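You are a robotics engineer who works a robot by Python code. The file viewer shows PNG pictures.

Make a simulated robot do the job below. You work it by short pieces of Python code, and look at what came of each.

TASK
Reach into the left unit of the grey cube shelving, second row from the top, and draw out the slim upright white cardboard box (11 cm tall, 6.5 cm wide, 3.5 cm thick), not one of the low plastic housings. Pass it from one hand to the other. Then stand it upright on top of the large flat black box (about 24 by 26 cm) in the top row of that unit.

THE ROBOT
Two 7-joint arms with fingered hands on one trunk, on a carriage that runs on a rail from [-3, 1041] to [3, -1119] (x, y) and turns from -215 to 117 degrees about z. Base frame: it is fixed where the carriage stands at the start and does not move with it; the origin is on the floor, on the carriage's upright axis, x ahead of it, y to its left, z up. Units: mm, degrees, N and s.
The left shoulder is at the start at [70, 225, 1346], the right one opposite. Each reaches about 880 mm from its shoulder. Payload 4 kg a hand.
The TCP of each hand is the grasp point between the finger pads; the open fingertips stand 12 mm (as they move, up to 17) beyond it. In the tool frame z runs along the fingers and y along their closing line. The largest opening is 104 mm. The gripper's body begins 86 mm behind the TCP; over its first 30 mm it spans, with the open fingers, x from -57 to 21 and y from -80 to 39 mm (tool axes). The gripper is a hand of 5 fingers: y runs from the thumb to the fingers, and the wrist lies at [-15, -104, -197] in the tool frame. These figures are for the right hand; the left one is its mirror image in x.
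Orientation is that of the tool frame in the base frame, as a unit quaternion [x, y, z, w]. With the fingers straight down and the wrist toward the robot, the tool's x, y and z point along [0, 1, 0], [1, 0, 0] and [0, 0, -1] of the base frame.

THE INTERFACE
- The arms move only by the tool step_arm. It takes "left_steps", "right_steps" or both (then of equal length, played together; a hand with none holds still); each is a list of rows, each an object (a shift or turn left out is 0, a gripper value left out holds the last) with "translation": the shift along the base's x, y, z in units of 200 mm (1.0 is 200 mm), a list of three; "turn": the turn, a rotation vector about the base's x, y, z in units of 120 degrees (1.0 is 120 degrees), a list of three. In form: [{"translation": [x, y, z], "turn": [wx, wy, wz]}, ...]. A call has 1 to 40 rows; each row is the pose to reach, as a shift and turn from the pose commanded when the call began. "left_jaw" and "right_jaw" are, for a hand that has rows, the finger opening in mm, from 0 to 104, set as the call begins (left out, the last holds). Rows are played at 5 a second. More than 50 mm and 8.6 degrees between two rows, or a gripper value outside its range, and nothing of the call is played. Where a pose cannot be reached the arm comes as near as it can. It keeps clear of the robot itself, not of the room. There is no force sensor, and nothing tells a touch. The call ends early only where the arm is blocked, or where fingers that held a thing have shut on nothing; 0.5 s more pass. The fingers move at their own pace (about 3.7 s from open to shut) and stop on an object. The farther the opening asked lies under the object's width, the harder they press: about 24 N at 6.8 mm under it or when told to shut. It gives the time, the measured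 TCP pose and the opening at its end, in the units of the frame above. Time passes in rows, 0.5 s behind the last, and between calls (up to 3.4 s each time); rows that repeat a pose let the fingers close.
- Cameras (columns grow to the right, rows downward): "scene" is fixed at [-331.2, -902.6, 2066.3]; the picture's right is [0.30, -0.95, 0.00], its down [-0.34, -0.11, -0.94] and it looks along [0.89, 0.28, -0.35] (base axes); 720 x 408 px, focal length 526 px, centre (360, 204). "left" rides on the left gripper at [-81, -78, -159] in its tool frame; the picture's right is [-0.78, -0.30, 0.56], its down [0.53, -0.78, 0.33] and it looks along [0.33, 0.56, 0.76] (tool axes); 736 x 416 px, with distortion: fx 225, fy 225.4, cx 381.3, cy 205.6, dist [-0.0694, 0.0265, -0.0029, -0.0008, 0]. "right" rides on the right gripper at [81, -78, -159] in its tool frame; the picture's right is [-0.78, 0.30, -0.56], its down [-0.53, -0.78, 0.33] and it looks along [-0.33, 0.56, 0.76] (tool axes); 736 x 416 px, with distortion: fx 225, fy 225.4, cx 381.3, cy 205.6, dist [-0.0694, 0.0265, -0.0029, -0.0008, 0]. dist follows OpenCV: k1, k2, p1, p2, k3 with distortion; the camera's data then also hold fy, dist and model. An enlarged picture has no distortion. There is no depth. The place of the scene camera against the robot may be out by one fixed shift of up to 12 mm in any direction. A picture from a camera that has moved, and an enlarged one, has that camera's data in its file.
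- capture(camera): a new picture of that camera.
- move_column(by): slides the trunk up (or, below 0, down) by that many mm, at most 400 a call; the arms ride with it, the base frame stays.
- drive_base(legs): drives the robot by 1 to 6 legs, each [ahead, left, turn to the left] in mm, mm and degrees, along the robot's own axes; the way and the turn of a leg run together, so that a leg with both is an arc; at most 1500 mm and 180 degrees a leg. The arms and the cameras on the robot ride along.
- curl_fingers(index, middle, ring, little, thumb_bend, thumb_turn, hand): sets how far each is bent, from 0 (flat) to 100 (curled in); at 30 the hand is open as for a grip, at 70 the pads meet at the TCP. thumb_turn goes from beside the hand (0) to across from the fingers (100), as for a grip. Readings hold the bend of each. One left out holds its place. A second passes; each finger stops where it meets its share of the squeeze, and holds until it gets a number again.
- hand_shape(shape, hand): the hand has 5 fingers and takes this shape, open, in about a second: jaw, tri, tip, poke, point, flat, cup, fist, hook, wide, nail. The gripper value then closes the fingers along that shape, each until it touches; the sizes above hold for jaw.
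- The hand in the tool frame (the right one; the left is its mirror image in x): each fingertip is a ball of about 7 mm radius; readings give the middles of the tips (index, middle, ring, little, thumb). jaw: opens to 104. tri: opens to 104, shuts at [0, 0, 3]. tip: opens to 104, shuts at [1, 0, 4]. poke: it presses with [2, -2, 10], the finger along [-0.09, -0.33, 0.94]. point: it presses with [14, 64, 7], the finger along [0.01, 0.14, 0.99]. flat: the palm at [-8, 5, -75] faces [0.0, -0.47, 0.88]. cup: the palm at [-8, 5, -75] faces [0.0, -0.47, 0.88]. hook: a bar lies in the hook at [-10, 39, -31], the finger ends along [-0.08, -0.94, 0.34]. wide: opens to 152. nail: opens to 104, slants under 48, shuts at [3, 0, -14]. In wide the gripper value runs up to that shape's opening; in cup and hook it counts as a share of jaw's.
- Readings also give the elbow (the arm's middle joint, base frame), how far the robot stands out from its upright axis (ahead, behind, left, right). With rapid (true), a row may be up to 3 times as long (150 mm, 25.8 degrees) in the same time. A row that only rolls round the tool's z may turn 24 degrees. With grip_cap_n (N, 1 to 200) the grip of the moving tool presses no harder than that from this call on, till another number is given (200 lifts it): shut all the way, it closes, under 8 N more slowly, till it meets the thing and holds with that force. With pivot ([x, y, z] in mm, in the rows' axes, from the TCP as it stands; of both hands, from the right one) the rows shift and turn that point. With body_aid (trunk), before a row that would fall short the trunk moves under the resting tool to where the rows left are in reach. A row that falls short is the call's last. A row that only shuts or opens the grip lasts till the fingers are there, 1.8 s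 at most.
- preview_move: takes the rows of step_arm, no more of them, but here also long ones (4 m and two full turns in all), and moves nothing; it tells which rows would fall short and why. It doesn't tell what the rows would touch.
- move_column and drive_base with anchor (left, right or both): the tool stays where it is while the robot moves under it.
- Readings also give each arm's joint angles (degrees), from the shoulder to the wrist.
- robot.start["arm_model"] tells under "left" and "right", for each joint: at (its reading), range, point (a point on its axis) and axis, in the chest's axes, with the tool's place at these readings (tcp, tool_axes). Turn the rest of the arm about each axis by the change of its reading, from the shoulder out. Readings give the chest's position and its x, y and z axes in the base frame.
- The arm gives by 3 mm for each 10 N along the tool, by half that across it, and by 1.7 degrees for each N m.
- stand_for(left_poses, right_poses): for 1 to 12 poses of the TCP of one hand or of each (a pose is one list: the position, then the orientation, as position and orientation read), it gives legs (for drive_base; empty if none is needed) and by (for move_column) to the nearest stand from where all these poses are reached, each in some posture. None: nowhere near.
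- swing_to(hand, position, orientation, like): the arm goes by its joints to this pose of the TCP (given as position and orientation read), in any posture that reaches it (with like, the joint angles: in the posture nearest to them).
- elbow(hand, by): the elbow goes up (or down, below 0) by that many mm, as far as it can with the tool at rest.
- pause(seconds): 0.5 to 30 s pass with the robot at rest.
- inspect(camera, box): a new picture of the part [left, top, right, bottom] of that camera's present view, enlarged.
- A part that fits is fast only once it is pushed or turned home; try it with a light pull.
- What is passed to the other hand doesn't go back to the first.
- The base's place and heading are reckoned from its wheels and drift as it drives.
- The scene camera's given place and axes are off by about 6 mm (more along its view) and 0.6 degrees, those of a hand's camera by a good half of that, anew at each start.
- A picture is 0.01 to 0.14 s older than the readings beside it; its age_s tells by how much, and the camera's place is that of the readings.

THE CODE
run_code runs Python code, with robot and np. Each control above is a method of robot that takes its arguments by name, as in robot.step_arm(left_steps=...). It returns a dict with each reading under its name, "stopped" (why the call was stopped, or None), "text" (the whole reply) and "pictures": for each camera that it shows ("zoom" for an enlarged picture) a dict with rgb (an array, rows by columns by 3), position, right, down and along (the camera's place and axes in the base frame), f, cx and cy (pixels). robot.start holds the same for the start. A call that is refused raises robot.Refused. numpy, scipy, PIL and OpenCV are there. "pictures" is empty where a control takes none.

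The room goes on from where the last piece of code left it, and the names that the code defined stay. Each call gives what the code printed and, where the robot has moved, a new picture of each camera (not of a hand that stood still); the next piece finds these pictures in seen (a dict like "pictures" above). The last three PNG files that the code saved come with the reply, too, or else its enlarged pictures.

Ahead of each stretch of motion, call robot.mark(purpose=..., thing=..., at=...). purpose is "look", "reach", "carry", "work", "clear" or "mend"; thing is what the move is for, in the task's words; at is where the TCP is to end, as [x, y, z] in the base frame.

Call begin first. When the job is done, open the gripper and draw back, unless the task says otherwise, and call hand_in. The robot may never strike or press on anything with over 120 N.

Request:
begin()

```text
The code runs in /workdir/runs/start0.
t: 0.0
left_position: [377.5, -56.6, 1439.8]
left_orientation: [0.707, 0.707, 0.0, 0.001]
left_finger_gap: 103.7
left_shape: jaw
left_bend: [30.0, 30.0, 30.0, 30.0, 30.0, 97.0]
left_fingertips: [[-5.4, 57.5, 2.7], [11.1, 58.8, 5.0], [28.0, 60.1, 0.2], [43.3, 57.4, -19.1], [-0.5, -58.9, 2.0]]
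left_joint angles: [125.8, 9.0, -69.6, 102.6, 93.4, -110.0, 94.0]
left_elbow: [342.3, 258.3, 1553.0]
right_position: [361.3, -375.6, 1515.1]
right_orientation: [0.706, 0.708, 0.0, -0.001]
right_finger_gap: 103.6
right_shape: jaw
right_bend: [30.0, 30.0, 30.0, 30.0, 30.0, 97.0]
right_fingertips: [[5.9, 57.5, 3.1], [-10.5, 58.4, 3.6], [-28.2, 59.4, -0.2], [-42.7, 57.2, -19.3], [0.5, -58.9, 1.7]]
right_joint angles: [16.2, 118.5, 33.3, 102.9, -62.0, 92.9, -153.2]
right_elbow: [37.8, -515.0, 1515.0]
trunk travel left (down, up): [-841.0, 99.0]
robot x, y, heading: [0.1, 2.3, -0.1]
stands out: [454.0, 228.0, 1262.0, 1339.0]
chest position: [-0.2, -0.4, 1346.9]
chest axes: [[1.0, 0.0, 0.0], [0.0, 1.0, 0.0], [0.0, 0.0, 1.0]]
at 0 s; pictures: scene, right, left
```

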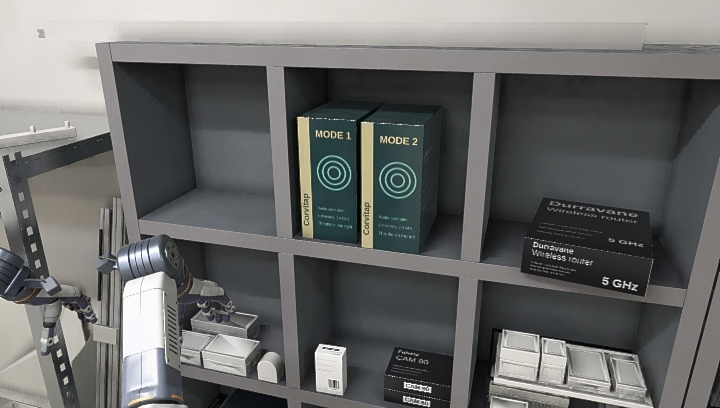

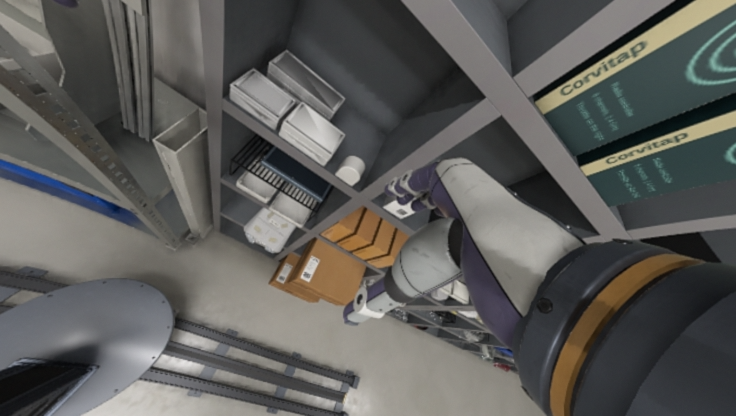

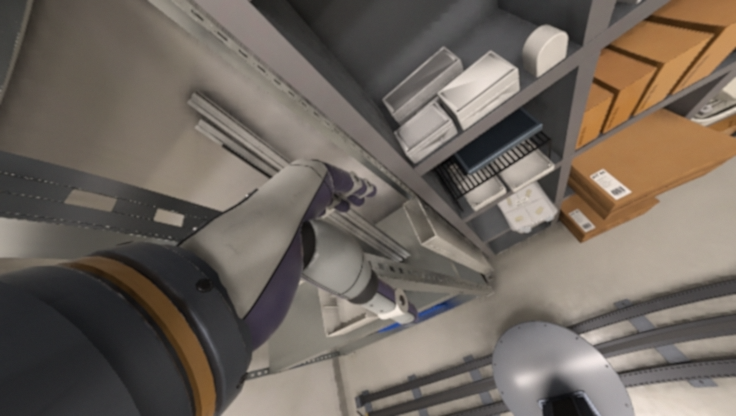

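```python
import json
s=robot.start
print(s.keys())
print(json.dumps(s['arm_model'],default=str))
for k,p in s['pictures'].items():
    print(k,{a:b for a,b in p.items() if a!='rgb'})
from PIL import Image
def save(p,n): Image.fromarray(np.asarray(p['rgb']).astype('uint8')).save(n)
Z={}
for n,b in [('w',[290,325,410,405]),('k',[490,180,700,320]),('all',[270,230,500,408])]:
    r=robot.inspect(camera='scene',box=b); p=r['pictures']['zoom']; Z[n]=p; save(p,n+'.png'); print({a:b for a,b in p.items() if a!='rgb'},p['rgb'].shape)
```

```text
dict_keys(['stopped', 'text', 't', 'left_position', 'left_orientation', 'left_finger_gap', 'left_shape', 'left_bend', 'left_fingertips', 'left_joint angles', 'left_elbow', 'right_position', 'right_orientation', 'right_finger_gap', 'right_shape', 'right_bend', 'right_fingertips', 'right_joint angles', 'right_elbow', 'trunk travel left (down, up)', 'robot x, y, heading', 'stands out', 'chest position', 'chest axes', 'pictures', 'arm_model'])
{"left": {"at": [125.83, 9.0, -69.55, 102.55, 93.39, -110.02, 93.97], "range": [[-66.0, 170.0], [-23.0, 147.0], [-147.0, 147.0], [2.0, 144.0], [-164.0, 164.0], [-115.0, 115.0], [-172.0, 172.0]], "point": [[70.0, 155.0, 0.0], [70.0, 225.0, 0.0], [151.6, 240.9, 59.0], [340.5, 259.6, 204.0], [329.4, 162.7, 240.9], [273.3, -41.3, 291.9], [306.4, -41.3, 248.0]], "axis": [[0.0, -1.0, 0.0], [-0.5853, 0.0, 0.8108], [-0.8008, -0.1564, -0.5781], [0.5928, -0.345, -0.7277], [0.2577, 0.9373, -0.2345], [-0.7968, 0.0689, -0.6003], [-0.6018, 0.0, 0.7987]], "slides": [false, false, false, false, false, false, false], "tcp": [377.8, -56.3, 94.6], "tool_axes": [[-0.0004, 1.0, -0.0003], [1.0, 0.0004, -0.0001], [-0.0001, -0.0003, -1.0]]}, "right": {"at": [16.23, 118.46, 33.27, 102.89, -61.97, 92.92, -153.2], "range": [[-66.0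, 170.0], [-23.0, 147.0], [-147.0, 147.0], [2.0, 144.0], [-164.0, 164.0], [-115.0, 115.0], [-172.0, 172.0]], "point": [[70.0, -155.0, 0.0], [70.0, -225.0, 0.0], [56.4, -314.7, 46.7], [38.0, -518.7, 169.5], [108.1, -488.5, 240.6], [256.3, -390.4, 366.2], [289.4, -390.3, 322.3]], "axis": [[0.0, -1.0, 0.0], [-0.9601, 0.0, -0.2795], [-0.1332, -0.8792, 0.4575], [-0.7322, 0.3984, 0.5524], [0.6808, 0.451, 0.5772], [-0.361, 0.8922, -0.2713], [0.6019, 0.0007, -0.7986]], "slides": [false, false, false, false, false, false, false], "tcp": [360.7, -375.2, 169.0], "tool_axes": [[-0.0011, 1.0, 0.0001], [1.0, 0.0011, 0.0001], [0.0001, 0.0001, -1.0]]}}
scene {'position': array([-331.2, -902.6, 2066.3]), 'right': array([ 0.3004, -0.9538,  0.    ]), 'down': array([-0.3371, -0.1062, -0.9354]), 'along': array([ 0.8923,  0.281 , -0.3535]), 'f': 526.3, 'cx': 360.0, 'cy': 204.0, 'age_s': 0.104}
right {'position': array([ 281.8, -293.2, 1674.1]), 'right': array([ 0.2972, -0.7754,  0.5573]), 'down': array([-0.7757, -0.5364, -0.3327]), 'along': array([ 0.5568, -0.3334, -0.7608]), 'f': 225.0, 'cx': 381.3, 'cy': 205.6, 'fy': 225.4, 'dist': array([-0.0694,  0.0265, -0.0029, -0.0008,  0.    ]), 'model': 'radial', 'age_s': 0.1}
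left {'position': array([ 299.1, -137.1, 1598.3]), 'right': array([-0.2956, -0.7768, -0.5561]), 'down': array([-0.7768,  0.5343, -0.3333]), 'along': array([ 0.5561,  0.3334, -0.7613]), 'f': 225.0, 'cx': 381.3, 'cy': 205.6, 'fy': 225.4, 'dist': array([-0.0694,  0.0265, -0.0029, -0.0008,  0.    ]), 'model': 'radial', 'age_s': 0.092}
{'position': array([-331.2, -902.6, 2066.3]), 'right': array([ 0.3004, -0.9538,  0.    ]), 'down': array([-0.3371, -0.1062, -0.9354]), 'along': array([ 0.8923,  0.281 , -0.3535]), 'f': 2684.1, 'cx': 411.0, 'cy': -617.1, 'age_s': 0.104} (408, 720, 3)
{'position': array([-331.2, -902.6, 2066.3]), 'right': array([ 0.3004, -0.9538,  0.    ]), 'down': array([-0.3371, -0.1062, -0.9354]), 'along': array([ 0.8923,  0.281 , -0.3535]), 'f': 1533.8, 'cx': -324.9, 'cy': 69.9, 'age_s': 0.104} (408, 720, 3)
{'position': array([-331.2, -902.6, 2066.3]), 'right': array([ 0.3004, -0.9538,  0.    ]), 'down': array([-0.3371, -0.1062, -0.9354]), 'along': array([ 0.8923,  0.281 , -0.3535]), 'f': 1206.3, 'cx': 302.7, 'cy': -59.6, 'age_s': 0.104} (408, 720, 3)
at 0 s; pictures: w.png, k.png, all.png
```

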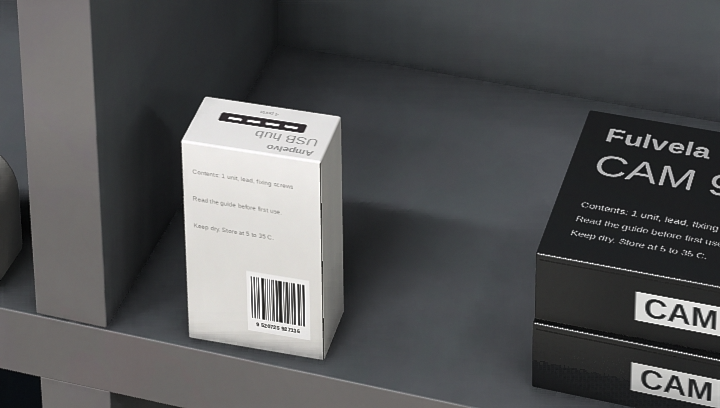

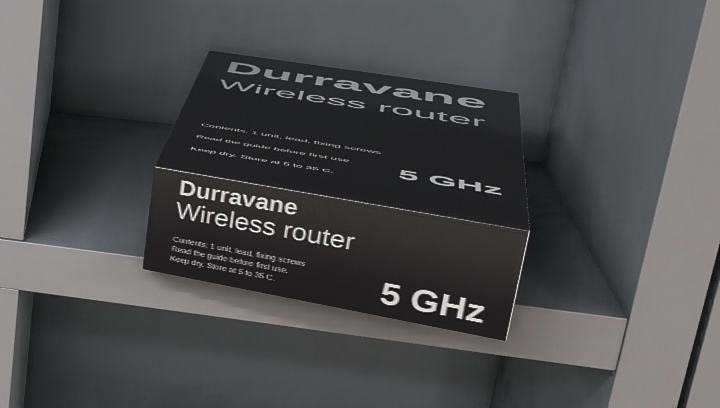

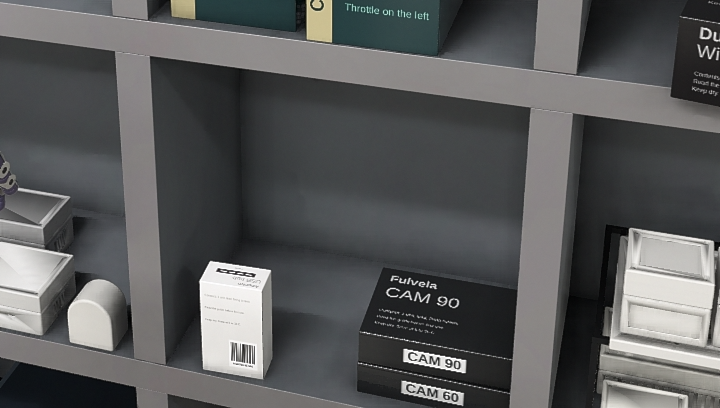

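```python
for n,c,b in [('r1','right',[300,130,480,240]),('r2','right',[420,40,640,260]),('l1','left',[480,0,680,120])]:
    r=robot.inspect(camera=c,box=b); p=r['pictures']['zoom']; Z[n]=p; save(p,n+'.png'); print({a:b for a,b in p.items() if a!='rgb'},p['rgb'].shape)
```

```text
{'position': array([ 281.8, -293.2, 1674.1]), 'right': array([ 0.2972, -0.7754,  0.5573]), 'down': array([-0.7757, -0.5364, -0.3327]), 'along': array([ 0.5568, -0.3334, -0.7608]), 'f': 837.6, 'cx': 334.1, 'cy': 285.3, 'age_s': 0.1} (416, 736, 3)
{'position': array([ 281.8, -293.2, 1674.1]), 'right': array([ 0.2972, -0.7754,  0.5573]), 'down': array([-0.7757, -0.5364, -0.3327]), 'along': array([ 0.5568, -0.3334, -0.7608]), 'f': 407.6, 'cx': 86.4, 'cy': 310.6, 'age_s': 0.1} (416, 736, 3)
{'position': array([ 299.1, -137.1, 1598.3]), 'right': array([-0.2956, -0.7768, -0.5561]), 'down': array([-0.7768,  0.5343, -0.3333]), 'along': array([ 0.5561,  0.3334, -0.7613]), 'f': 741.9, 'cx': -307.5, 'cy': 702.2, 'age_s': 0.092} (416, 736, 3)
at 0 s; pictures: r1.png, r2.png, l1.png
```

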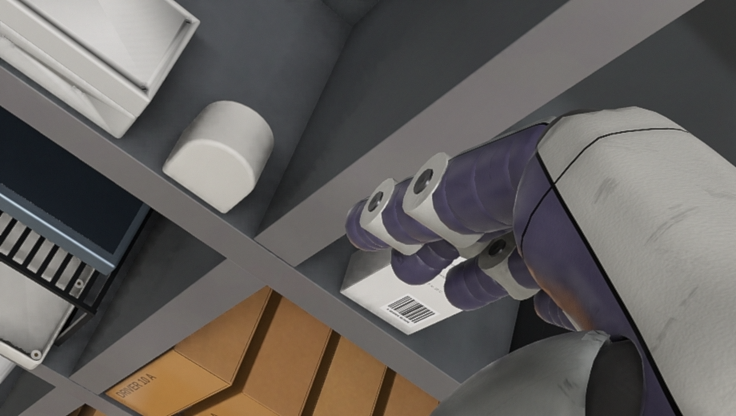

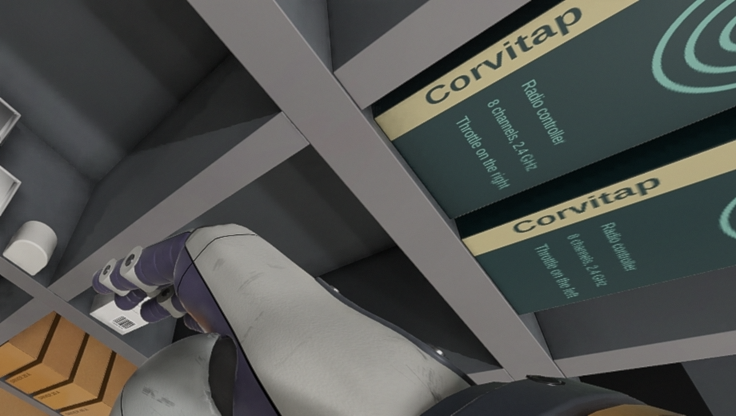

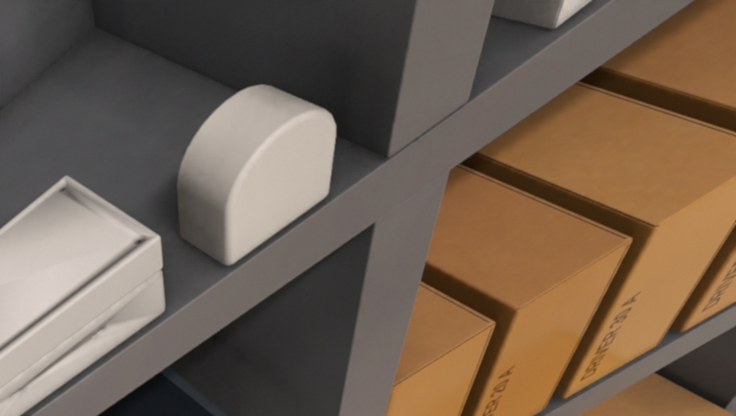

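```python
import cv2
np.set_printoptions(precision=1,suppress=True,linewidth=160)
def ray(p,u,v):
    if 'dist' in p:
        K=np.array([[p['f'],0,p['cx']],[0,p['fy'],p['cy']],[0,0,1]])
        x,y=cv2.undistortPoints(np.array([[[u,v]]],float),K,np.array(p['dist']))[0,0]
    else: x,y=(u-p['cx'])/p['f'],(v-p['cy'])/p['f']
    d=np.array(p['along'])+x*np.array(p['right'])+y*np.array(p['down'])
    return np.array(p['position'],float),d/np.linalg.norm(d)
def tri(*obs):
    A=np.zeros((3,3));b=np.zeros(3);R=[ray(*o) for o in obs]
    for o,d in R:
        M=np.eye(3)-np.outer(d,d);A+=M;b+=M@o
    X=np.linalg.solve(A,b)
    return X,np.array([np.linalg.norm(np.cross(X-o,d)) for o,d in R])
def hit(p,u,v,ax,val):
    o,d=ray(p,u,v);return o+d*(val-o[ax])/d[ax]
def proj(p,X):
    d=np.array(X,float)-p['position'];z=d@p['along'];x=d@p['right']/z;y=d@p['down']/z
    if 'dist' in p:
        k1,k2,p1,p2,k3=p['dist'];r=x*x+y*y;k=1+k1*r+k2*r*r
        x,y=x*k+2*p1*x*y+p2*(r+2*x*x),y*k+p1*(r+2*y*y)+2*p2*x*y
        return np.array([p['cx']+p['f']*x,p['cy']+p['fy']*y])
    return np.array([p['cx']+p['f']*x,p['cy']+p['f']*y])
print('div1 bottom right',tri((Z['w'],107,327),(Z['r1'],294,266),(Z['l1'],469,101)))
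print('div1 bottom left',tri((Z['w'],36,315),(Z['r1'],254,239),(Z['l1'],389,157)))
print('div1 top right',tri((Z['all'],149,56),(Z['r2'],310,144)))
print('div1 top left',tri((Z['all'],115,52),(Z['r2'],281,112)))
print('toprow div1 bot left',tri((Z['all'],113,16),(Z['r2'],333,72)))
print('toprow div1 bot right',tri((Z['all'],147,20),(Z['r2'],362,108)))
print('box FBL',tri((Z['w'],189,337),(Z['r1'],340,291),(Z['l1'],555,28)))
print('box FBR',tri((Z['w'],323,360),(Z['r1'],408,334)))
print('box BBL',tri((Z['r1'],351,256),(Z['l1'],494,14)))
```

```text
div1 bottom right (array([ 608.3, -460.6, 1212. ]), array([9.4, 4.5, 5.1]))
div1 bottom left (array([ 607.5, -425.4, 1212.2]), array([10.7,  4.8,  6. ]))
div1 top right (array([ 596.9, -459.3, 1571.7]), array([5.3, 5.3]))
div1 top left (array([ 596.4, -424.5, 1571.3]), array([5.6, 5.6]))
toprow div1 bot left (array([ 595.8, -424.4, 1608.4]), array([5.5, 5.5]))
toprow div1 bot right (array([ 596.9, -458.5, 1608.6]), array([5.5, 5.5]))
box FBL (array([ 613. , -500.1, 1212.7]), array([9.5, 4.3, 5.4]))
box FBR (array([ 616.5, -564.6, 1209. ]), array([6.4, 6.4]))
box BBL (array([ 642.6, -495.7, 1221.6]), array([0.8, 0.8]))
at 0 s; pictures: none, as the robot has not moved
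```

```python
for n,c,b in [('s1','scene',[90,30,510,290]),('s2','scene',[450,40,720,330]),('s3','scene',[380,250,720,408])]:
    r=robot.inspect(camera=c,box=b); p=r['pictures']['zoom']; Z[n]=p
    Image.fromarray(p['rgb']).resize((1440,816),Image.LANCZOS).save(n+'.png')
```

```text
at 0 s; pictures: s1.png, s2.png, s3.png
```

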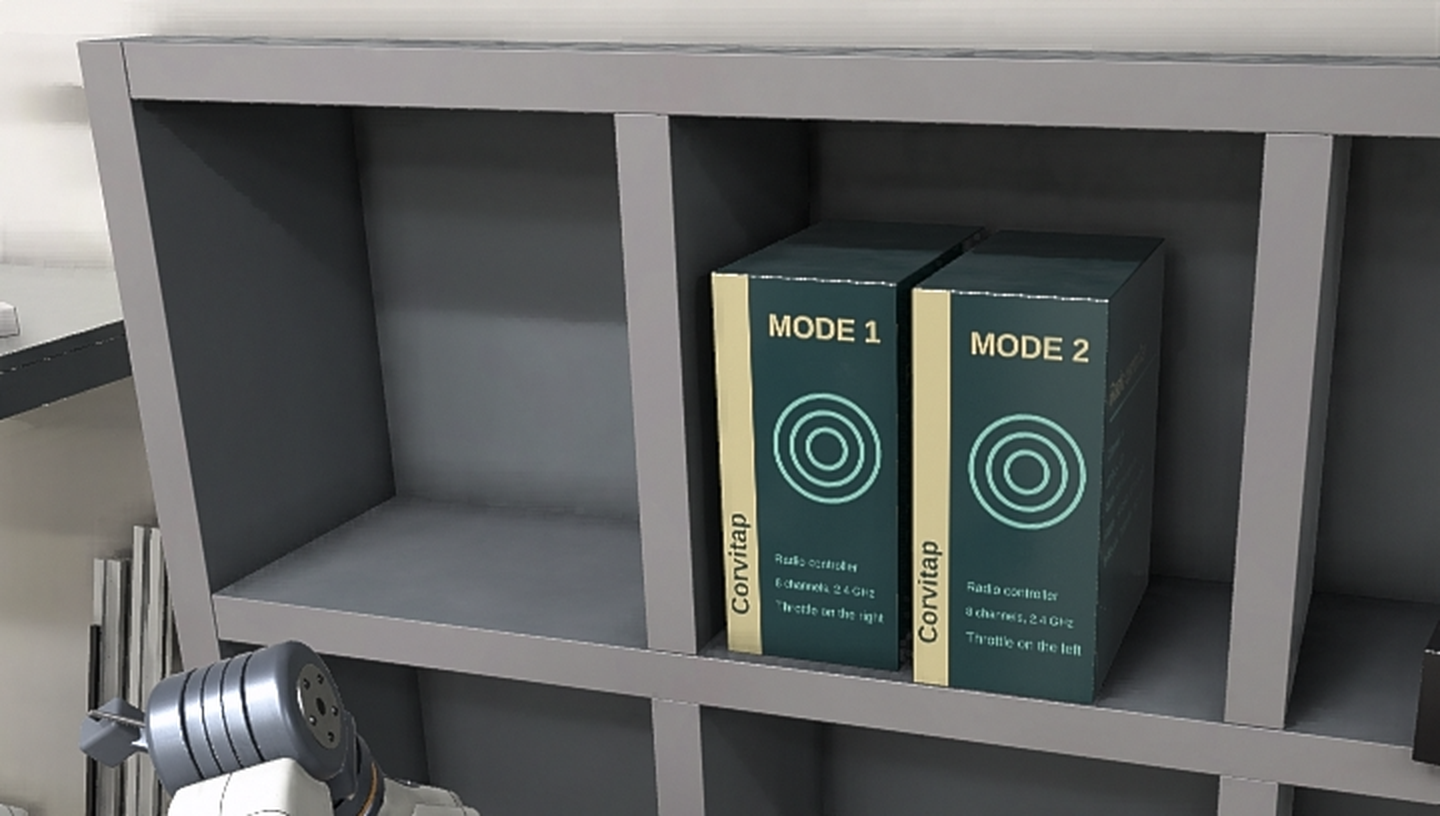

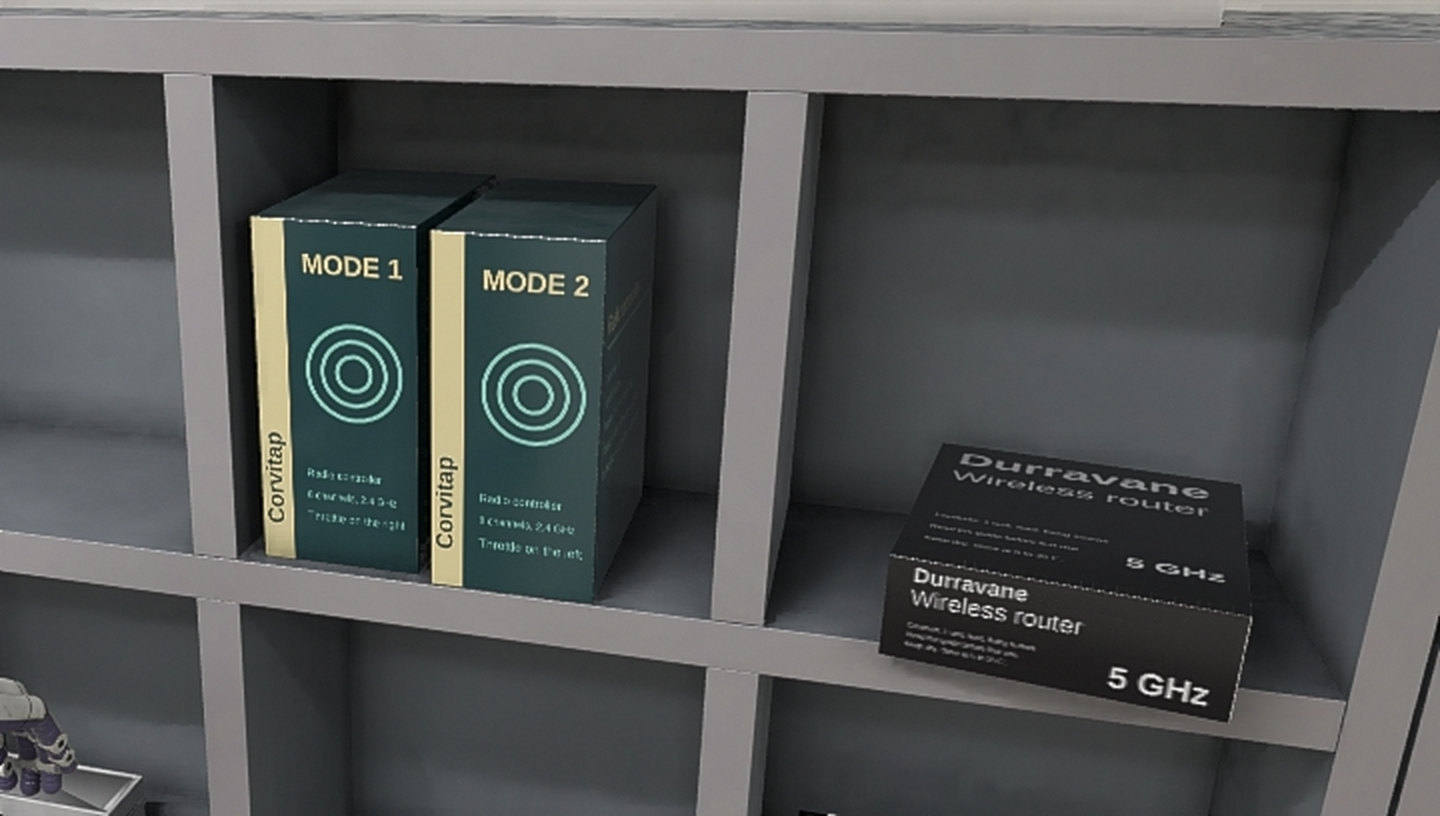

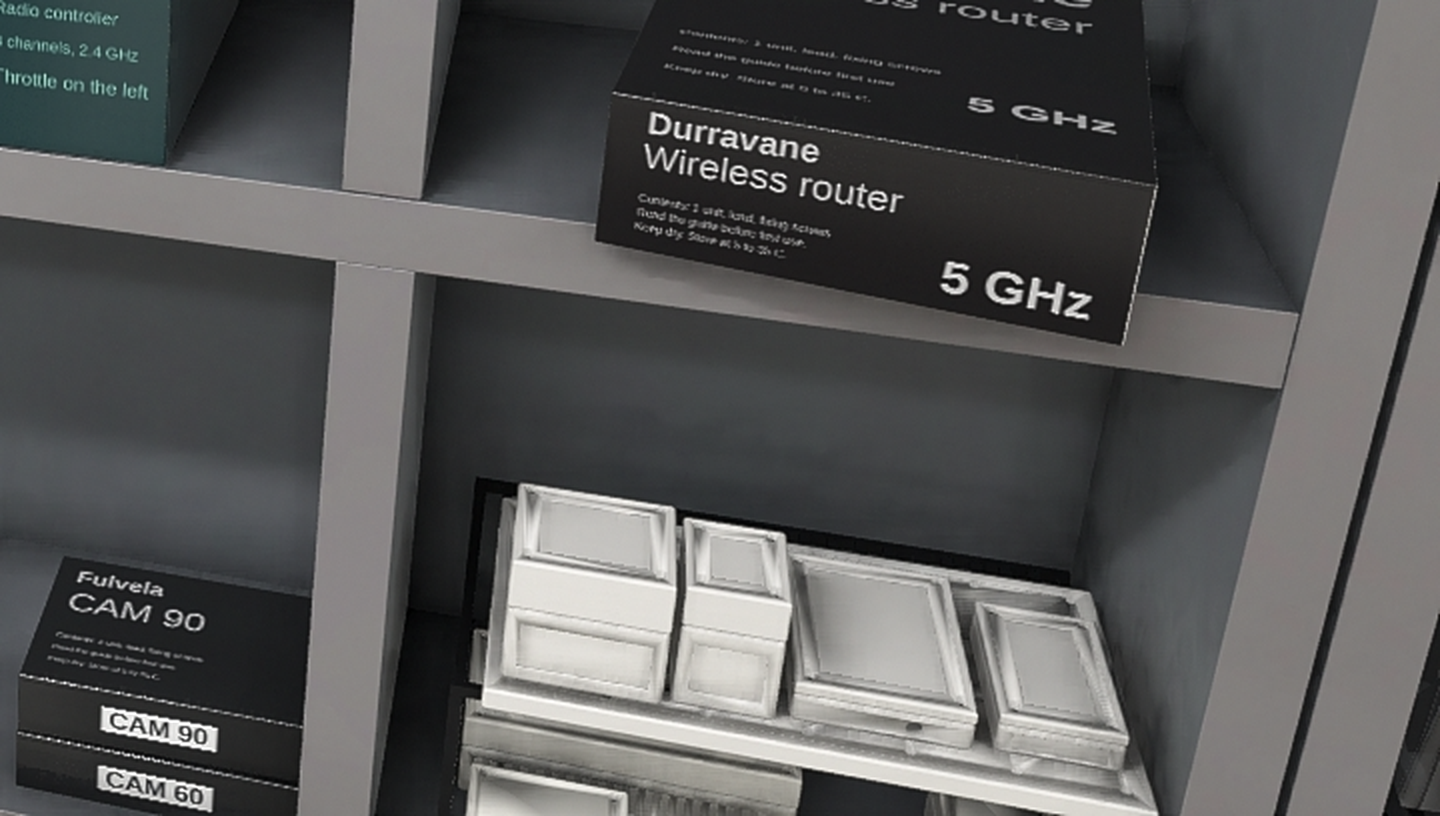

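```python
from scipy.optimize import least_squares
from scipy.spatial.transform import Rotation as Rot, Slerp
names=['x0','yaw','yL','y1l','y1r','y2l','y2r','yR','z3c','z2f','z2c','z1f','z1c','bx','by','byaw','bw','bt','bh','kx','ky','kyaw','kw','kd','kh']
v0=dict(x0=600,yaw=0,yL=-60,y1l=-425,y1r=-460,y2l=-830,y2r=-865,yR=-1230,z3c=1175,z2f=1211,z2c=1571,z1f=1608,z1c=1950,bx=632,by=-530,byaw=0,bw=65,bt=35,bh=110,kx=690,ky=-1060,kyaw=0,kw=240,kd=260,kh=80)
def S(y,z):
    return lambda v: np.array([v['x0']-np.radians(v['yaw'])*(v[y]+460),v[y],v[z]])
def Bx(i,j,k):
    return lambda v: np.array([v['bx'],v['by'],v['z2f']])+Rot.from_euler('z',v['byaw'],degrees=True).apply([i*v['bt']/2,j*v['bw']/2,k*v['bh']])
def Kx(i,j,k):
    return lambda v: np.array([v['kx'],v['ky'],v['z1f']])+Rot.from_euler('z',v['kyaw'],degrees=True).apply([i*v['kd']/2,j*v['kw']/2,k*v['kh']])
obs=[('scene','w',107,327,S('y1r','z2f')),('scene','w',36,315,S('y1l','z2f')),('right','r1',294,266,S('y1r','z2f')),('left','l1',469,101,S('y1r','z2f')),
('right','r1',254,239,S('y1l','z2f')),('left','l1',389,157,S('y1l','z2f')),('left','l1',374,223,S('y1l','z3c')),('left','l1',449,170,S('y1r','z3c')),
('scene','w',41,377,S('y1l','z3c')),('scene','w',110,390,S('y1r','z3c')),
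('right','r2',310,144,S('y1r','z2c')),('right','r2',281,112,S('y1l','z2c')),('right','r2',333,72,S('y1l','z1f')),('right','r2',362,108,S('y1r','z1f'))]
for n,l in [('s1',[(131,98,'yL','z1c'),(213,595,'yL','z1f'),(220,640,'yL','z2c'),(615,113,'y1l','z1c'),(668,115,'y1r','z1c'),(648,649,'y1l','z1f'),(697,655,'y1r','z1f'),(652,698,'y1l','z2c'),(699,703,'y1r','z2c'),(1266,133,'y2l','z1c'),(1333,135,'y2r','z1c'),(1224,720,'y2l','z1f'),(1284,728,'y2r','z1f')]),
 ('s2',[(748,91,'y2l','z1c'),(807,93,'y2r','z1c'),(1344,702,'yR','z1f'),(1335,751,'yR','z2c')]),
 ('s3',[(342,189,'y2l','z1f'),(421,199,'y2r','z1f'),(336,262,'y2l','z2c'),(415,271,'y2r','z2c'),(1298,312,'yR','z1f'),(1281,389,'yR','z2c')])]:
    for u,v,y,z in l: obs.append(('scene',n,u/2,v/2,S(y,z)))
obs+=[('scene','w',189,337,Bx(-1,1,0)),('scene','w',323,360,Bx(-1,-1,0)),('scene','w',181,140,Bx(-1,1,1)),('scene','w',320,161,Bx(-1,-1,1)),('scene','w',206,97,Bx(1,1,1)),('scene','w',341,117,Bx(1,-1,1)),('scene','w',343,312,Bx(1,-1,0)),
('right','r1',340,291,Bx(-1,1,0)),('right','r1',408,334,Bx(-1,-1,0)),('left','l1',555,28,Bx(-1,1,0)),
('scene','k',143,268,Kx(-1,1,0)),('scene','k',506,341,Kx(-1,-1,0)),('scene','k',155,167,Kx(-1,1,1)),('scene','k',529,230,Kx(-1,-1,1)),('scene','k',210,51,Kx(1,1,1)),('scene','k',519,93,Kx(1,-1,1))]
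cams=['scene','right','left']
def corr(p,e):
    q=dict(p);M=np.array([p['right'],p['down'],p['along']]).T
    q['position']=np.array(p['position'])+M@e[:3]
    M2=M@Rot.from_rotvec(np.radians(e[3:])).as_matrix()
    q['right'],q['down'],q['along']=M2.T;return q
def unpack(x):
    v=dict(zip(names,x[:len(names)]));E={c:x[len(names)+6*i:len(names)+6*i+6] for i,c in enumerate(cams)};return v,E
def res(x):
    v,E=unpack(x);r=[]
    for c,n,u,w,f in obs: r+=list((proj(corr(Z[n],E[c]),f(v))-[u,w])/1.0)
    r+=list(E['scene']/[7,7,9,.45,.45,.45])+list(E['right']/[2.5,2.5,3,.25,.25,.25])+list(E['left']/[2.5,2.5,3,.25,.25,.25])
    r+=[(v['bw']-65)/1.5,(v['bt']-35)/1.5,(v['bh']-110)/1.5]
    return np.array(r)
def fit():
    global V,E
    sol=least_squares(res,np.r_[[v0[n] for n in names],np.zeros(18)])
    V,E=unpack(sol.x);sd=np.sqrt(np.diag(np.linalg.inv(sol.jac.T@sol.jac)))
    print({n:(round(V[n],1),round(s_,1)) for n,s_ in zip(names,sd)});print({k:np.round(e,2).tolist() for k,e in E.items()});print(sol.fun)
fit()
```

```text
{'x0': (np.float64(607.0), np.float64(3.6)), 'yaw': (np.float64(0.4), np.float64(0.3)), 'yL': (np.float64(-70.9), np.float64(3.2)), 'y1l': (np.float64(-425.9), np.float64(2.6)), 'y1r': (np.float64(-461.3), np.float64(2.8)), 'y2l': (np.float64(-816.5), np.float64(4.6)), 'y2r': (np.float64(-852.2), np.float64(4.8)), 'yR': (np.float64(-1207.2), np.float64(7.0)), 'z3c': (np.float64(1181.0), np.float64(4.4)), 'z2f': (np.float64(1218.5), np.float64(4.1)), 'z2c': (np.float64(1574.8), np.float64(2.5)), 'z1f': (np.float64(1612.2), np.float64(2.4)), 'z1c': (np.float64(1968.8), np.float64(3.2)), 'bx': (np.float64(631.0), np.float64(3.7)), 'by': (np.float64(-532.5), np.float64(3.1)), 'byaw': (np.float64(3.1), np.float64(0.4)), 'bw': (np.float64(65.0), np.float64(0.5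)), 'bt': (np.float64(34.1), np.float64(0.5)), 'bh': (np.float64(109.5), np.float64(0.8)), 'kx': (np.float64(692.8), np.float64(4.8)), 'ky': (np.float64(-1048.8), np.float64(6.1)), 'kyaw': (np.float64(-8.7), np.float64(0.3)), 'kw': (np.float64(205.9), np.float64(1.6)), 'kd': (np.float64(236.7), np.float64(3.0)), 'kh': (np.float64(71.0), np.float64(0.8))}
{'scene': [2.68, -6.02, -0.38, 0.29, 0.13, 0.22], 'right': [-0.51, -0.64, -1.81, -0.29, 0.14, -0.28], 'left': [1.59, 0.04, 1.35, -0.1, 0.34, -0.08]}
[-0.7  0.3  1.  -2.2  0.3  0.7 -0.8 -0.4 -0.5 -0.3 -1.4  1.4  1.8 -1.3  1.   0.1  0.  -0.1 -0.3  1.8 -0.5 -0.9  0.4 -1.1  0.  -0.  -0.4  1.   0.6  0.4 -0.4
 -0.7 -0.2 -0.1 -0.   0.1  0.1 -0.1  0.3 -0.1 -0.3 -0.  -0.1  0.2 -0.   0.9  0.  -0.1  0.2 -0.1  0.2  0.9 -0.5  0.6 -0.2 -0.   0.5 -0.1  1.1 -1.3 -0.7  0.4
 -0.3  0.1 -0.1  0.1  0.2 -0.2 -0.2  0.5  0.5 -0.9 -0.6  0.1  0.3 -0.   0.3  0.3  0.6  0.1 -0.2  0.6 -0.6 -0.7 -0.6 -0.2  0.2 -0.   0.2  0.2  0.4  0.2 -0.3
  0.1  0.1  0.4 -0.1 -0.4 -0.1 -0.6  0.2  0.6  0.1 -0.5 -0.2  0.5  0.4 -0.9 -0.   0.7  0.3  0.5 -0.2 -0.3 -0.6 -1.2  0.6 -1.1  0.6  0.   0.5 -0.4  1.4 -0.3
  0.  -0.6 -0.3]
at 0 s; pictures: none, as the robot has not moved
```

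```python
AM=robot.start['arm_model']
def fk(h,q,chest=np.zeros(3)):
    m=AM[h];R=np.eye(3);t=np.zeros(3);pts=[]
    for i in range(7):
        a=np.array(m['axis'][i]);a=a/np.linalg.norm(a);p=np.array(m['point'][i]);pts.append(R@p+t+chest)
        Ri=Rot.from_rotvec(a*np.radians(q[i]-m['at'][i])).as_matrix()
        t=R@(p-Ri@p)+t;R=R@Ri
    return R@np.array(m['tcp'])+t+chest,R@np.array(m['tool_axes']).T,np.array(pts)
def ik(h,P,Rm,q0,chest,w=0.02):
    lo,hi=np.array(AM[h]['range']).T
    def f(q):
        p,R,_=fk(h,q,chest);return np.r_[p-P,300*Rot.from_matrix(R@Rm.T).as_rotvec(),w*(q-q0)]
    s=least_squares(f,np.clip(q0,lo+.1,hi-.1),bounds=(lo,hi));return s.x,np.linalg.norm(s.fun[:6])
def ori(h,yaw,pitch):
    B=np.array([[0,0,1],[0,-1,0],[1,0,0]]).T if h=='right' else np.array([[0,0,-1],[0,1,0],[1,0,0]]).T
    return Rot.from_euler('z',yaw,degrees=True)*Rot.from_euler('y',pitch,degrees=True)*Rot.from_matrix(B)
def rows_for(P0,R0,way,mm=40,deg=7.5,n=None,ease=True):
    # way: list of (P,R); smooth path through them
    from scipy.interpolate import PchipInterpolator
    Ps=np.array([P0]+[w[0] for w in way],float);Rs=[R0]+[w[1] for w in way]
    d=[max(np.linalg.norm(Ps[i+1]-Ps[i])/mm,np.degrees((Rs[i+1]*Rs[i].inv()).magnitude())/deg,1e-3) for i in range(len(way))]
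    T=np.r_[0,np.cumsum(d)]
    N=n or int(np.ceil(T[-1]*1.05))+(2 if ease else 0)
    w=np.ones(N)
    if ease and N>=4: w[0]=w[-1]=.35;w[1]=w[-2]=.75
    u=np.cumsum(w)/w.sum()*T[-1];u=np.minimum(u,T[-1])
    PP=PchipInterpolator(T,Ps)(u);RR=Slerp(T,Rot.concatenate(Rs))(u)
    return [dict(translation=((p-P0)/200).tolist(),turn=(np.degrees((r*R0.inv()).as_rotvec())/120).tolist()) for p,r in zip(PP,RR)],PP,RR
ch=np.array([0,-740,1346.])
def sim(h,q,way):
    p,R,_=fk(h,q,ch);_,PP,RR=rows_for(p,Rot.from_matrix(R),way)
    for i,(P,r) in enumerate(zip(PP,RR)):
        q,e=ik(h,P,r.as_matrix(),q,ch)
        if i%4==0 or i==len(PP)-1: print(h,i,P,q,round(e,1),'elb',fk(h,q,ch)[2][3])
    return q
qL=sim('left',np.array(AM['left']['at']),[([520,-540,1310],ori('left',3,25)),([631,-532,1268],ori('left',3,25))])
qL=sim('left',qL,[([520,-540,1300],ori('left',3,25)),([440,-740,1480],ori('left',-90,25))])
qR=sim('right',np.array(AM['right']['at']),[([440,-740,1520],ori('right',90,10))])
qR=sim('right',qR,[([480,-1000,1790],ori('right',20,10)),([665,-1045,1773],ori('right',10,10))])
for n,c,b in [('h1','scene',[0,240,130,370]),('h2','scene',[90,220,260,340])]:
    r=robot.inspect(camera=c,box=b); p=r['pictures']['zoom']; Z[n]=p; save(p,n+'.png')
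```

```text
left 0 [ 377.9 -786.8 1439.1] [ 125.8   10.7  -69.5  105.    93.1 -110.2   96.5] 0.0 elb [ 339.6 -470.4 1549.3]
left 4 [ 388.5 -695.1 1417.6] [ 125.3   26.2  -70.7  125.9   87.7 -113.   121.5] 0.0 elb [ 322.  -382.1 1532.6]
left 8 [ 417.8 -618.7 1386.6] [ 125.9   37.1  -80.8  139.7   77.  -115.   146.9] 0.0 elb [ 297.3 -325.7 1514.8]
left 12 [ 463.3 -566.3 1349.4] [ 126.3   40.9  -99.7  141.9   61.8 -115.   172. ] 11.8 elb [ 289.5 -307.5 1503.3]
left 16 [ 522.9 -539.4 1308.3] [  97.2   49.4  -88.4  132.6   31.3 -115.   172. ] 71.9 elb [ 304.7 -270.1 1376.1]
left 20 [ 631. -532. 1268.] [  86.4   36.3  -87.   111.6   19.  -115.   172. ] 14.3 elb [ 355.4 -330.  1329.2]
left 0 [ 624.7 -527.4 1270.6] [  86.9   38.   -87.1  114.4   19.7 -115.   172. ] 9.3 elb [ 350.  -321.7 1331.9]
left 4 [ 512.6 -543.9 1307. ] [  96.1   50.3  -87.5  136.5   30.5 -115.   172. ] 61.4 elb [ 301.2 -266.3 1371.6]
left 8 [ 475.1 -580.3 1352.8] [ 112.7   48.6  -89.6  144.    45.7 -105.5  172. ] 21.6 elb [ 291.2 -273.2 1438.8]
left 12 [ 451.  -637.8 1404.4] [ 169.    48.  -138.9  144.    54.7  -46.6  172. ] 9.9 elb [ 129.9 -271.4 1576.3]
left 16 [ 440.5 -715.3 1462.7] [ 170.    43.6 -139.3  131.6   75.2  -14.4  142.7] 0.0 elb [ 129.2 -290.  1594.7]
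left 18 [ 440. -740. 1480.] [ 160.5   45.2 -128.7  125.7   99.   -15.5  114.5] 0.0 elb [ 165.3 -284.6 1578. ]
right 0 [  363.  -1104.4  1515.1] [  15.6  118.7   33.7  103.   -60.4   91.7 -151.4] 0.0 elb [   39.6 -1258.   1517.1]
right 4 [ 387.4 -989.1 1516.7] [   8.9  119.7   37.3  108.   -47.2   73.2 -132.8] 0.0 elb [   58.1 -1254.4  1525.2]
right 8 [ 413.4 -866.1 1518.3] [   0.1  122.3   39.7  118.3  -40.8   41.6 -115.4] 0.0 elb [   84.9 -1245.5  1538.6]
right 12 [ 437.7 -750.8 1519.9] [ -10.1  136.5   39.   126.8  -35.8   -1.4 -102.2] 0.0 elb [  130.1 -1190.   1594.5]
right 13 [ 440. -740. 1520.] [ -11.3  138.5   39.1  127.2  -34.7   -5.9 -101.5] 0.0 elb [  136.7 -1180.7  1601.1]
right 0 [ 440.  -752.9 1536.2] [  -6.7  138.5   36.7  126.6  -33.1   -3.7 -100.4] 0.0 elb [  116.4 -1181.4  1604.9]
right 4 [ 446.7 -875.1 1685.1] [ 20.3 147.   21.4 110.9 -36.1  19.9 -81. ] 0.0 elb [  -12.8 -1144.1  1623.7]
right 8 [ 465.9 -969.4 1777.4] [ 14.5 147.   34.1  92.8 -70.8  51.  -51.7] 0.0 elb [   12.8 -1140.8  1632.1]
right 12 [  526.7 -1023.2  1789. ] [ -1.1 147.   46.7  83.1 -93.1  68.  -41.5] 0.0 elb [   89.  -1138.   1638.8]
right 16 [  665. -1045.  1773.] [ -40.7  147.    90.    64.7 -130.    79.9  -49. ] 9.1 elb [  263.2 -1133.5  1570.3]
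at 0 s; pictures: h1.png, h2.png
```

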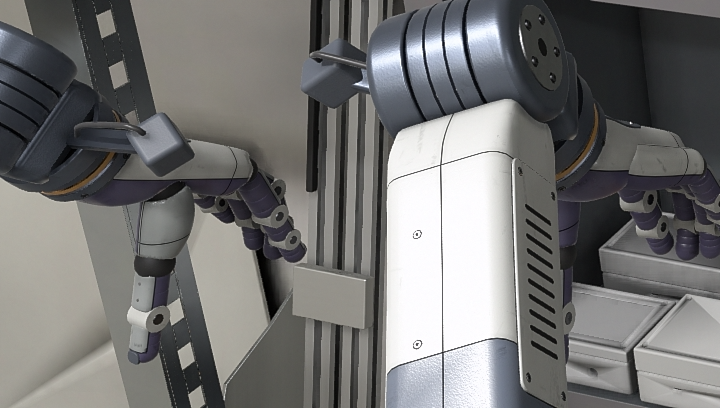

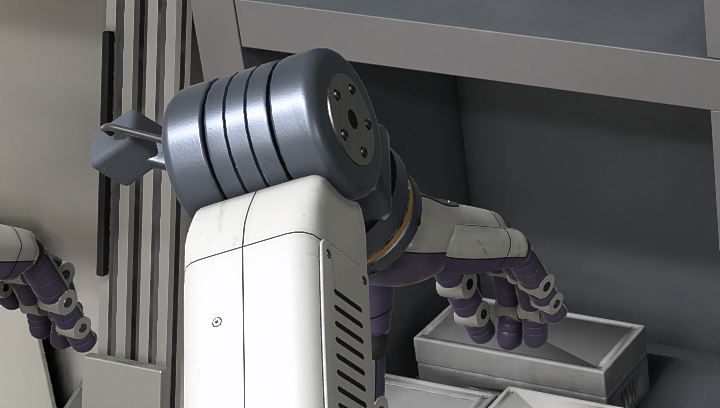

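```python
rng=np.random.default_rng(0)
def margin(h,q):
    lo,hi=np.array(AM[h]['range']).T;return np.minimum(q-lo,hi-q).min()
def postures(h,P,R,ch,n=40,show=True):
    lo,hi=np.array(AM[h]['range']).T;out=[]
    for _ in range(n):
        q,e=ik(h,np.array(P,float),R.as_matrix(),rng.uniform(lo,hi),ch,0.005)
        if e<1 and all(np.abs(q-o).max()>20 for o in out): out.append(q)
    out.sort(key=lambda q:(np.sign(q[5]),fk(h,q,ch)[2][3][2]))
    if show:
        for q in out: print('  ',q,'m',round(margin(h,q)),'elb',fk(h,q,ch)[2][3]-ch)
    return out
ch=np.array([0,-740,1346.])
for nm,h,P,R in [('Lpick','left',[631,-532,1268],ori('left',3,25)),('Lpass','left',[440,-740,1450],ori('left',-90,25)),('Rpass','right',[440,-740,1490],ori('right',90,10)),('Rplace','right',[665,-1045,1773],ori('right',20,10))]:
    print(nm);postures(h,P,R,ch)
```

```text
Lpick
   [ 31.2 -23.   -7.2 111.8 -63.8 -80.9  96.3] m 0 elb [ 248.7   89.8 -256.4]
   [  46.    14.2  -37.1  111.8  -32.5 -113.1  124.4] m 2 elb [ 320.5  296.4 -219.4]
   [ 103.1   32.8 -106.9  111.8   34.6 -111.9 -172. ] m 0 elb [359.7 393.1  61.5]
   [ 31.2 -23.   -7.2 111.8 116.2  80.9 -83.7] m 0 elb [ 248.7   89.8 -256.4]
   [ 48.3  16.9 -40.3 111.8 151.2 115.  -52.1] m 0 elb [ 325.9  311.5 -207.4]
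   [  96.6   34.1  -99.2  111.8 -151.2  115.     2.6] m 0 elb [361.1 399.1  30.5]
Lpass
   [  61.6   -4.2   -5.9  129.2   47.6 -115.    85.1] m 0 elb [ 377.6  198.3 -143.7]
   [ 95.1  49.1 -57.8 129.2  75.  -57.2 114.8] m 15 elb [303.8 470.7  31.5]
   [124.6  54.2 -91.6 129.2  79.  -37.7 120.9] m 15 elb [247.3 489.  121.9]
   [-41.5 127.2  72.7 129.2  80.2 -29.1 123.8] m 15 elb [220.8 484.3 161.4]
   [-11.4 142.7  36.5 129.2  43.9  -2.5 172. ] m 0 elb [140.9 421.5 268.9]
   [ -10.6  143.7   35.3  129.2   15.7   -1.9 -159.3] m 3 elb [137.6 417.1 273. ]
   [  70.7   27.3  -26.2  129.2 -114.2   85.9  -75.8] m 15 elb [364.9 373.1 -84.2]
   [ 102.1   51.5  -66.   129.2 -103.8   52.   -63.5] m 15 elb [289.4 479.5  55.5]
   [ 123.5   54.2  -90.4  129.2 -101.1   38.4  -59.3] m 15 elb [249.4 489.  118.7]
   [-34.4 128.9  64.6 129.2 -99.4  24.2 -54.4] m 15 elb [205.8 478.2 182.8]
   [ -12.2  141.9   37.5  129.2 -123.5    3.3  -21.1] m 5 elb [143.7 425.2 265.5]
   [ 167.9   37.9 -142.7  129.2 -125.8    3.1  -18.7] m 2 elb [143.1 424.3 266.3]
   [ -10.6  143.7   35.3  129.2 -164.     1.9   20.4] m 0 elb [137.7 417.2 272.9]
   [ 169.4   36.4 -144.7  129.2 -164.     1.9   20.4] m 0 elb [137.7 417.2 272.9]
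   [ 170.    35.6 -145.6  129.1  164.     1.9   52.8] m 0 elb [135.4 413.6 276. ]
   [ -9.9 144.5  34.4 129.2 164.    1.9  52.9] m 0 elb [134.9 413.4 276.2]
   [ -7.9 147.   31.6 129.2 117.    4.1 101.2] m 0 elb [126.9 401.4 285.7]
Rpass
   [  59.6  -19.3    4.5  130.5   38.2 -115.    79.9] m 0 elb [ 357.3 -114.  -145.5]
   [ 64.6  21.6 -18.7 130.5  60.5 -81.2 108.2] m 14 elb [ 365.8 -344.3 -119.6]
   [ 91.5  51.1 -55.6 130.5  67.6 -46.5 126.6] m 14 elb [ 295.8 -479.4   17.4]
   [110.   56.  -76.9 130.5  66.8 -34.8 134.1] m 14 elb [ 262.2 -496.1   74.8]
   [-66.  123.6  98.6 130.5  66.4 -32.6 135.8] m 0 elb [ 255.5 -497.4   85.9]
   [ 139.    55.  -109.7  130.5   57.9  -19.4  151.7] m 14 elb [ 212.9 -492.9  154.3]
   [ 156.7   48.7 -130.4  130.5   24.1  -10.1 -168.2] m 4 elb [ 175.3 -470.3  211.5]
   [ 160.4   46.4 -135.   130.5    4.9   -9.2 -147.4] m 10 elb [ 165.5 -461.3  225.9]
   [ -6.9 147.   27.9 130.5 -56.6 -18.4 -77.6] m 0 elb [ 122.2 -402.3  286.1]
   [  60.4    4.7   -8.4  130.5 -126.6   96.7  -81.8] m 14 elb [ 374.6 -249.8 -150.4]
   [  65.9   24.9  -21.1  130.5 -118.4   78.   -70. ] m 14 elb [ 361.9 -361.5 -110.4]
   [ 102.3   54.6  -68.1  130.5 -112.6   39.3  -49. ] m 14 elb [ 275.4 -491.6   52.4]
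   [ -66.   123.6   98.6  130.5 -113.6   32.6  -44.2] m 0 elb [ 255.5 -497.5   85.9]
   [ -21.6  132.3   47.5  130.5 -164.     9.6   20.6] m 0 elb [ 170.9 -466.4  218. ]
   [-12.2 140.   35.4 130.5 141.7  12.   80. ] m 7 elb [ 142.5 -434.5  258.6]
Rplace
   [110.7  14.  -14.7  62.6   1.9 -90.7  92.7] m 24 elb [ 373.  -302.1  135.2]
   [118.  -16.2  42.1  62.6 -50.3 -76.9  62.5] m 7 elb [ 354.8 -143.1  168. ]
   [133.6  34.5 -77.2  62.6  50.7 -76.7 120.5] m 36 elb [ 277.9 -401.7  203.9]
   [ 151.1   33.3 -112.4   62.6   72.8  -63.   128.3] m 19 elb [ 218.7 -396.2  254.2]
   [-28.  147.   65.9  62.6  73.9 -62.3 128.6] m 0 elb [ 215.9 -394.9  256.6]
   [ 152.3  -23.   114.8   62.6 -105.7  -42.6   54.3] m 0 elb [ 226.4 -108.8  279.4]
   [109.7   3.4   3.8  62.7 164.   89.4 -98.5] m 0 elb [ 382.8 -246.4  133. ]
   [ 114.    21.7  -30.1   62.7 -164.    89.4  -78.6] m 0 elb [ 354.9 -341.4  145.9]
   [ 122.2   30.   -52.7   62.6 -145.9   84.4  -67.9] m 18 elb [ 319.5 -381.3  171.2]
   [ 132.1   34.2  -74.3   62.6 -131.2   77.7  -60.3] m 33 elb [ 282.8 -400.4  199.9]
   [ -28.   147.    65.8   62.7 -106.    62.3  -51.4] m 0 elb [ 215.7 -394.9  256.7]
   [ 152.3  -23.   114.8   62.6   74.3   42.6 -125.7] m 0 elb [ 226.3 -108.8  279.5]
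   [ 165.1   23.  -147.    62.6  -80.7   46.1  -50.2] m 0 elb [ 167.5 -347.8  302.4]
   [ 165.2  -12.3  147.    62.6   32.1   28.7 -108. ] m 0 elb [ 171.9 -163.   319. ]
at 0 s; pictures: none, as the robot has not moved
```

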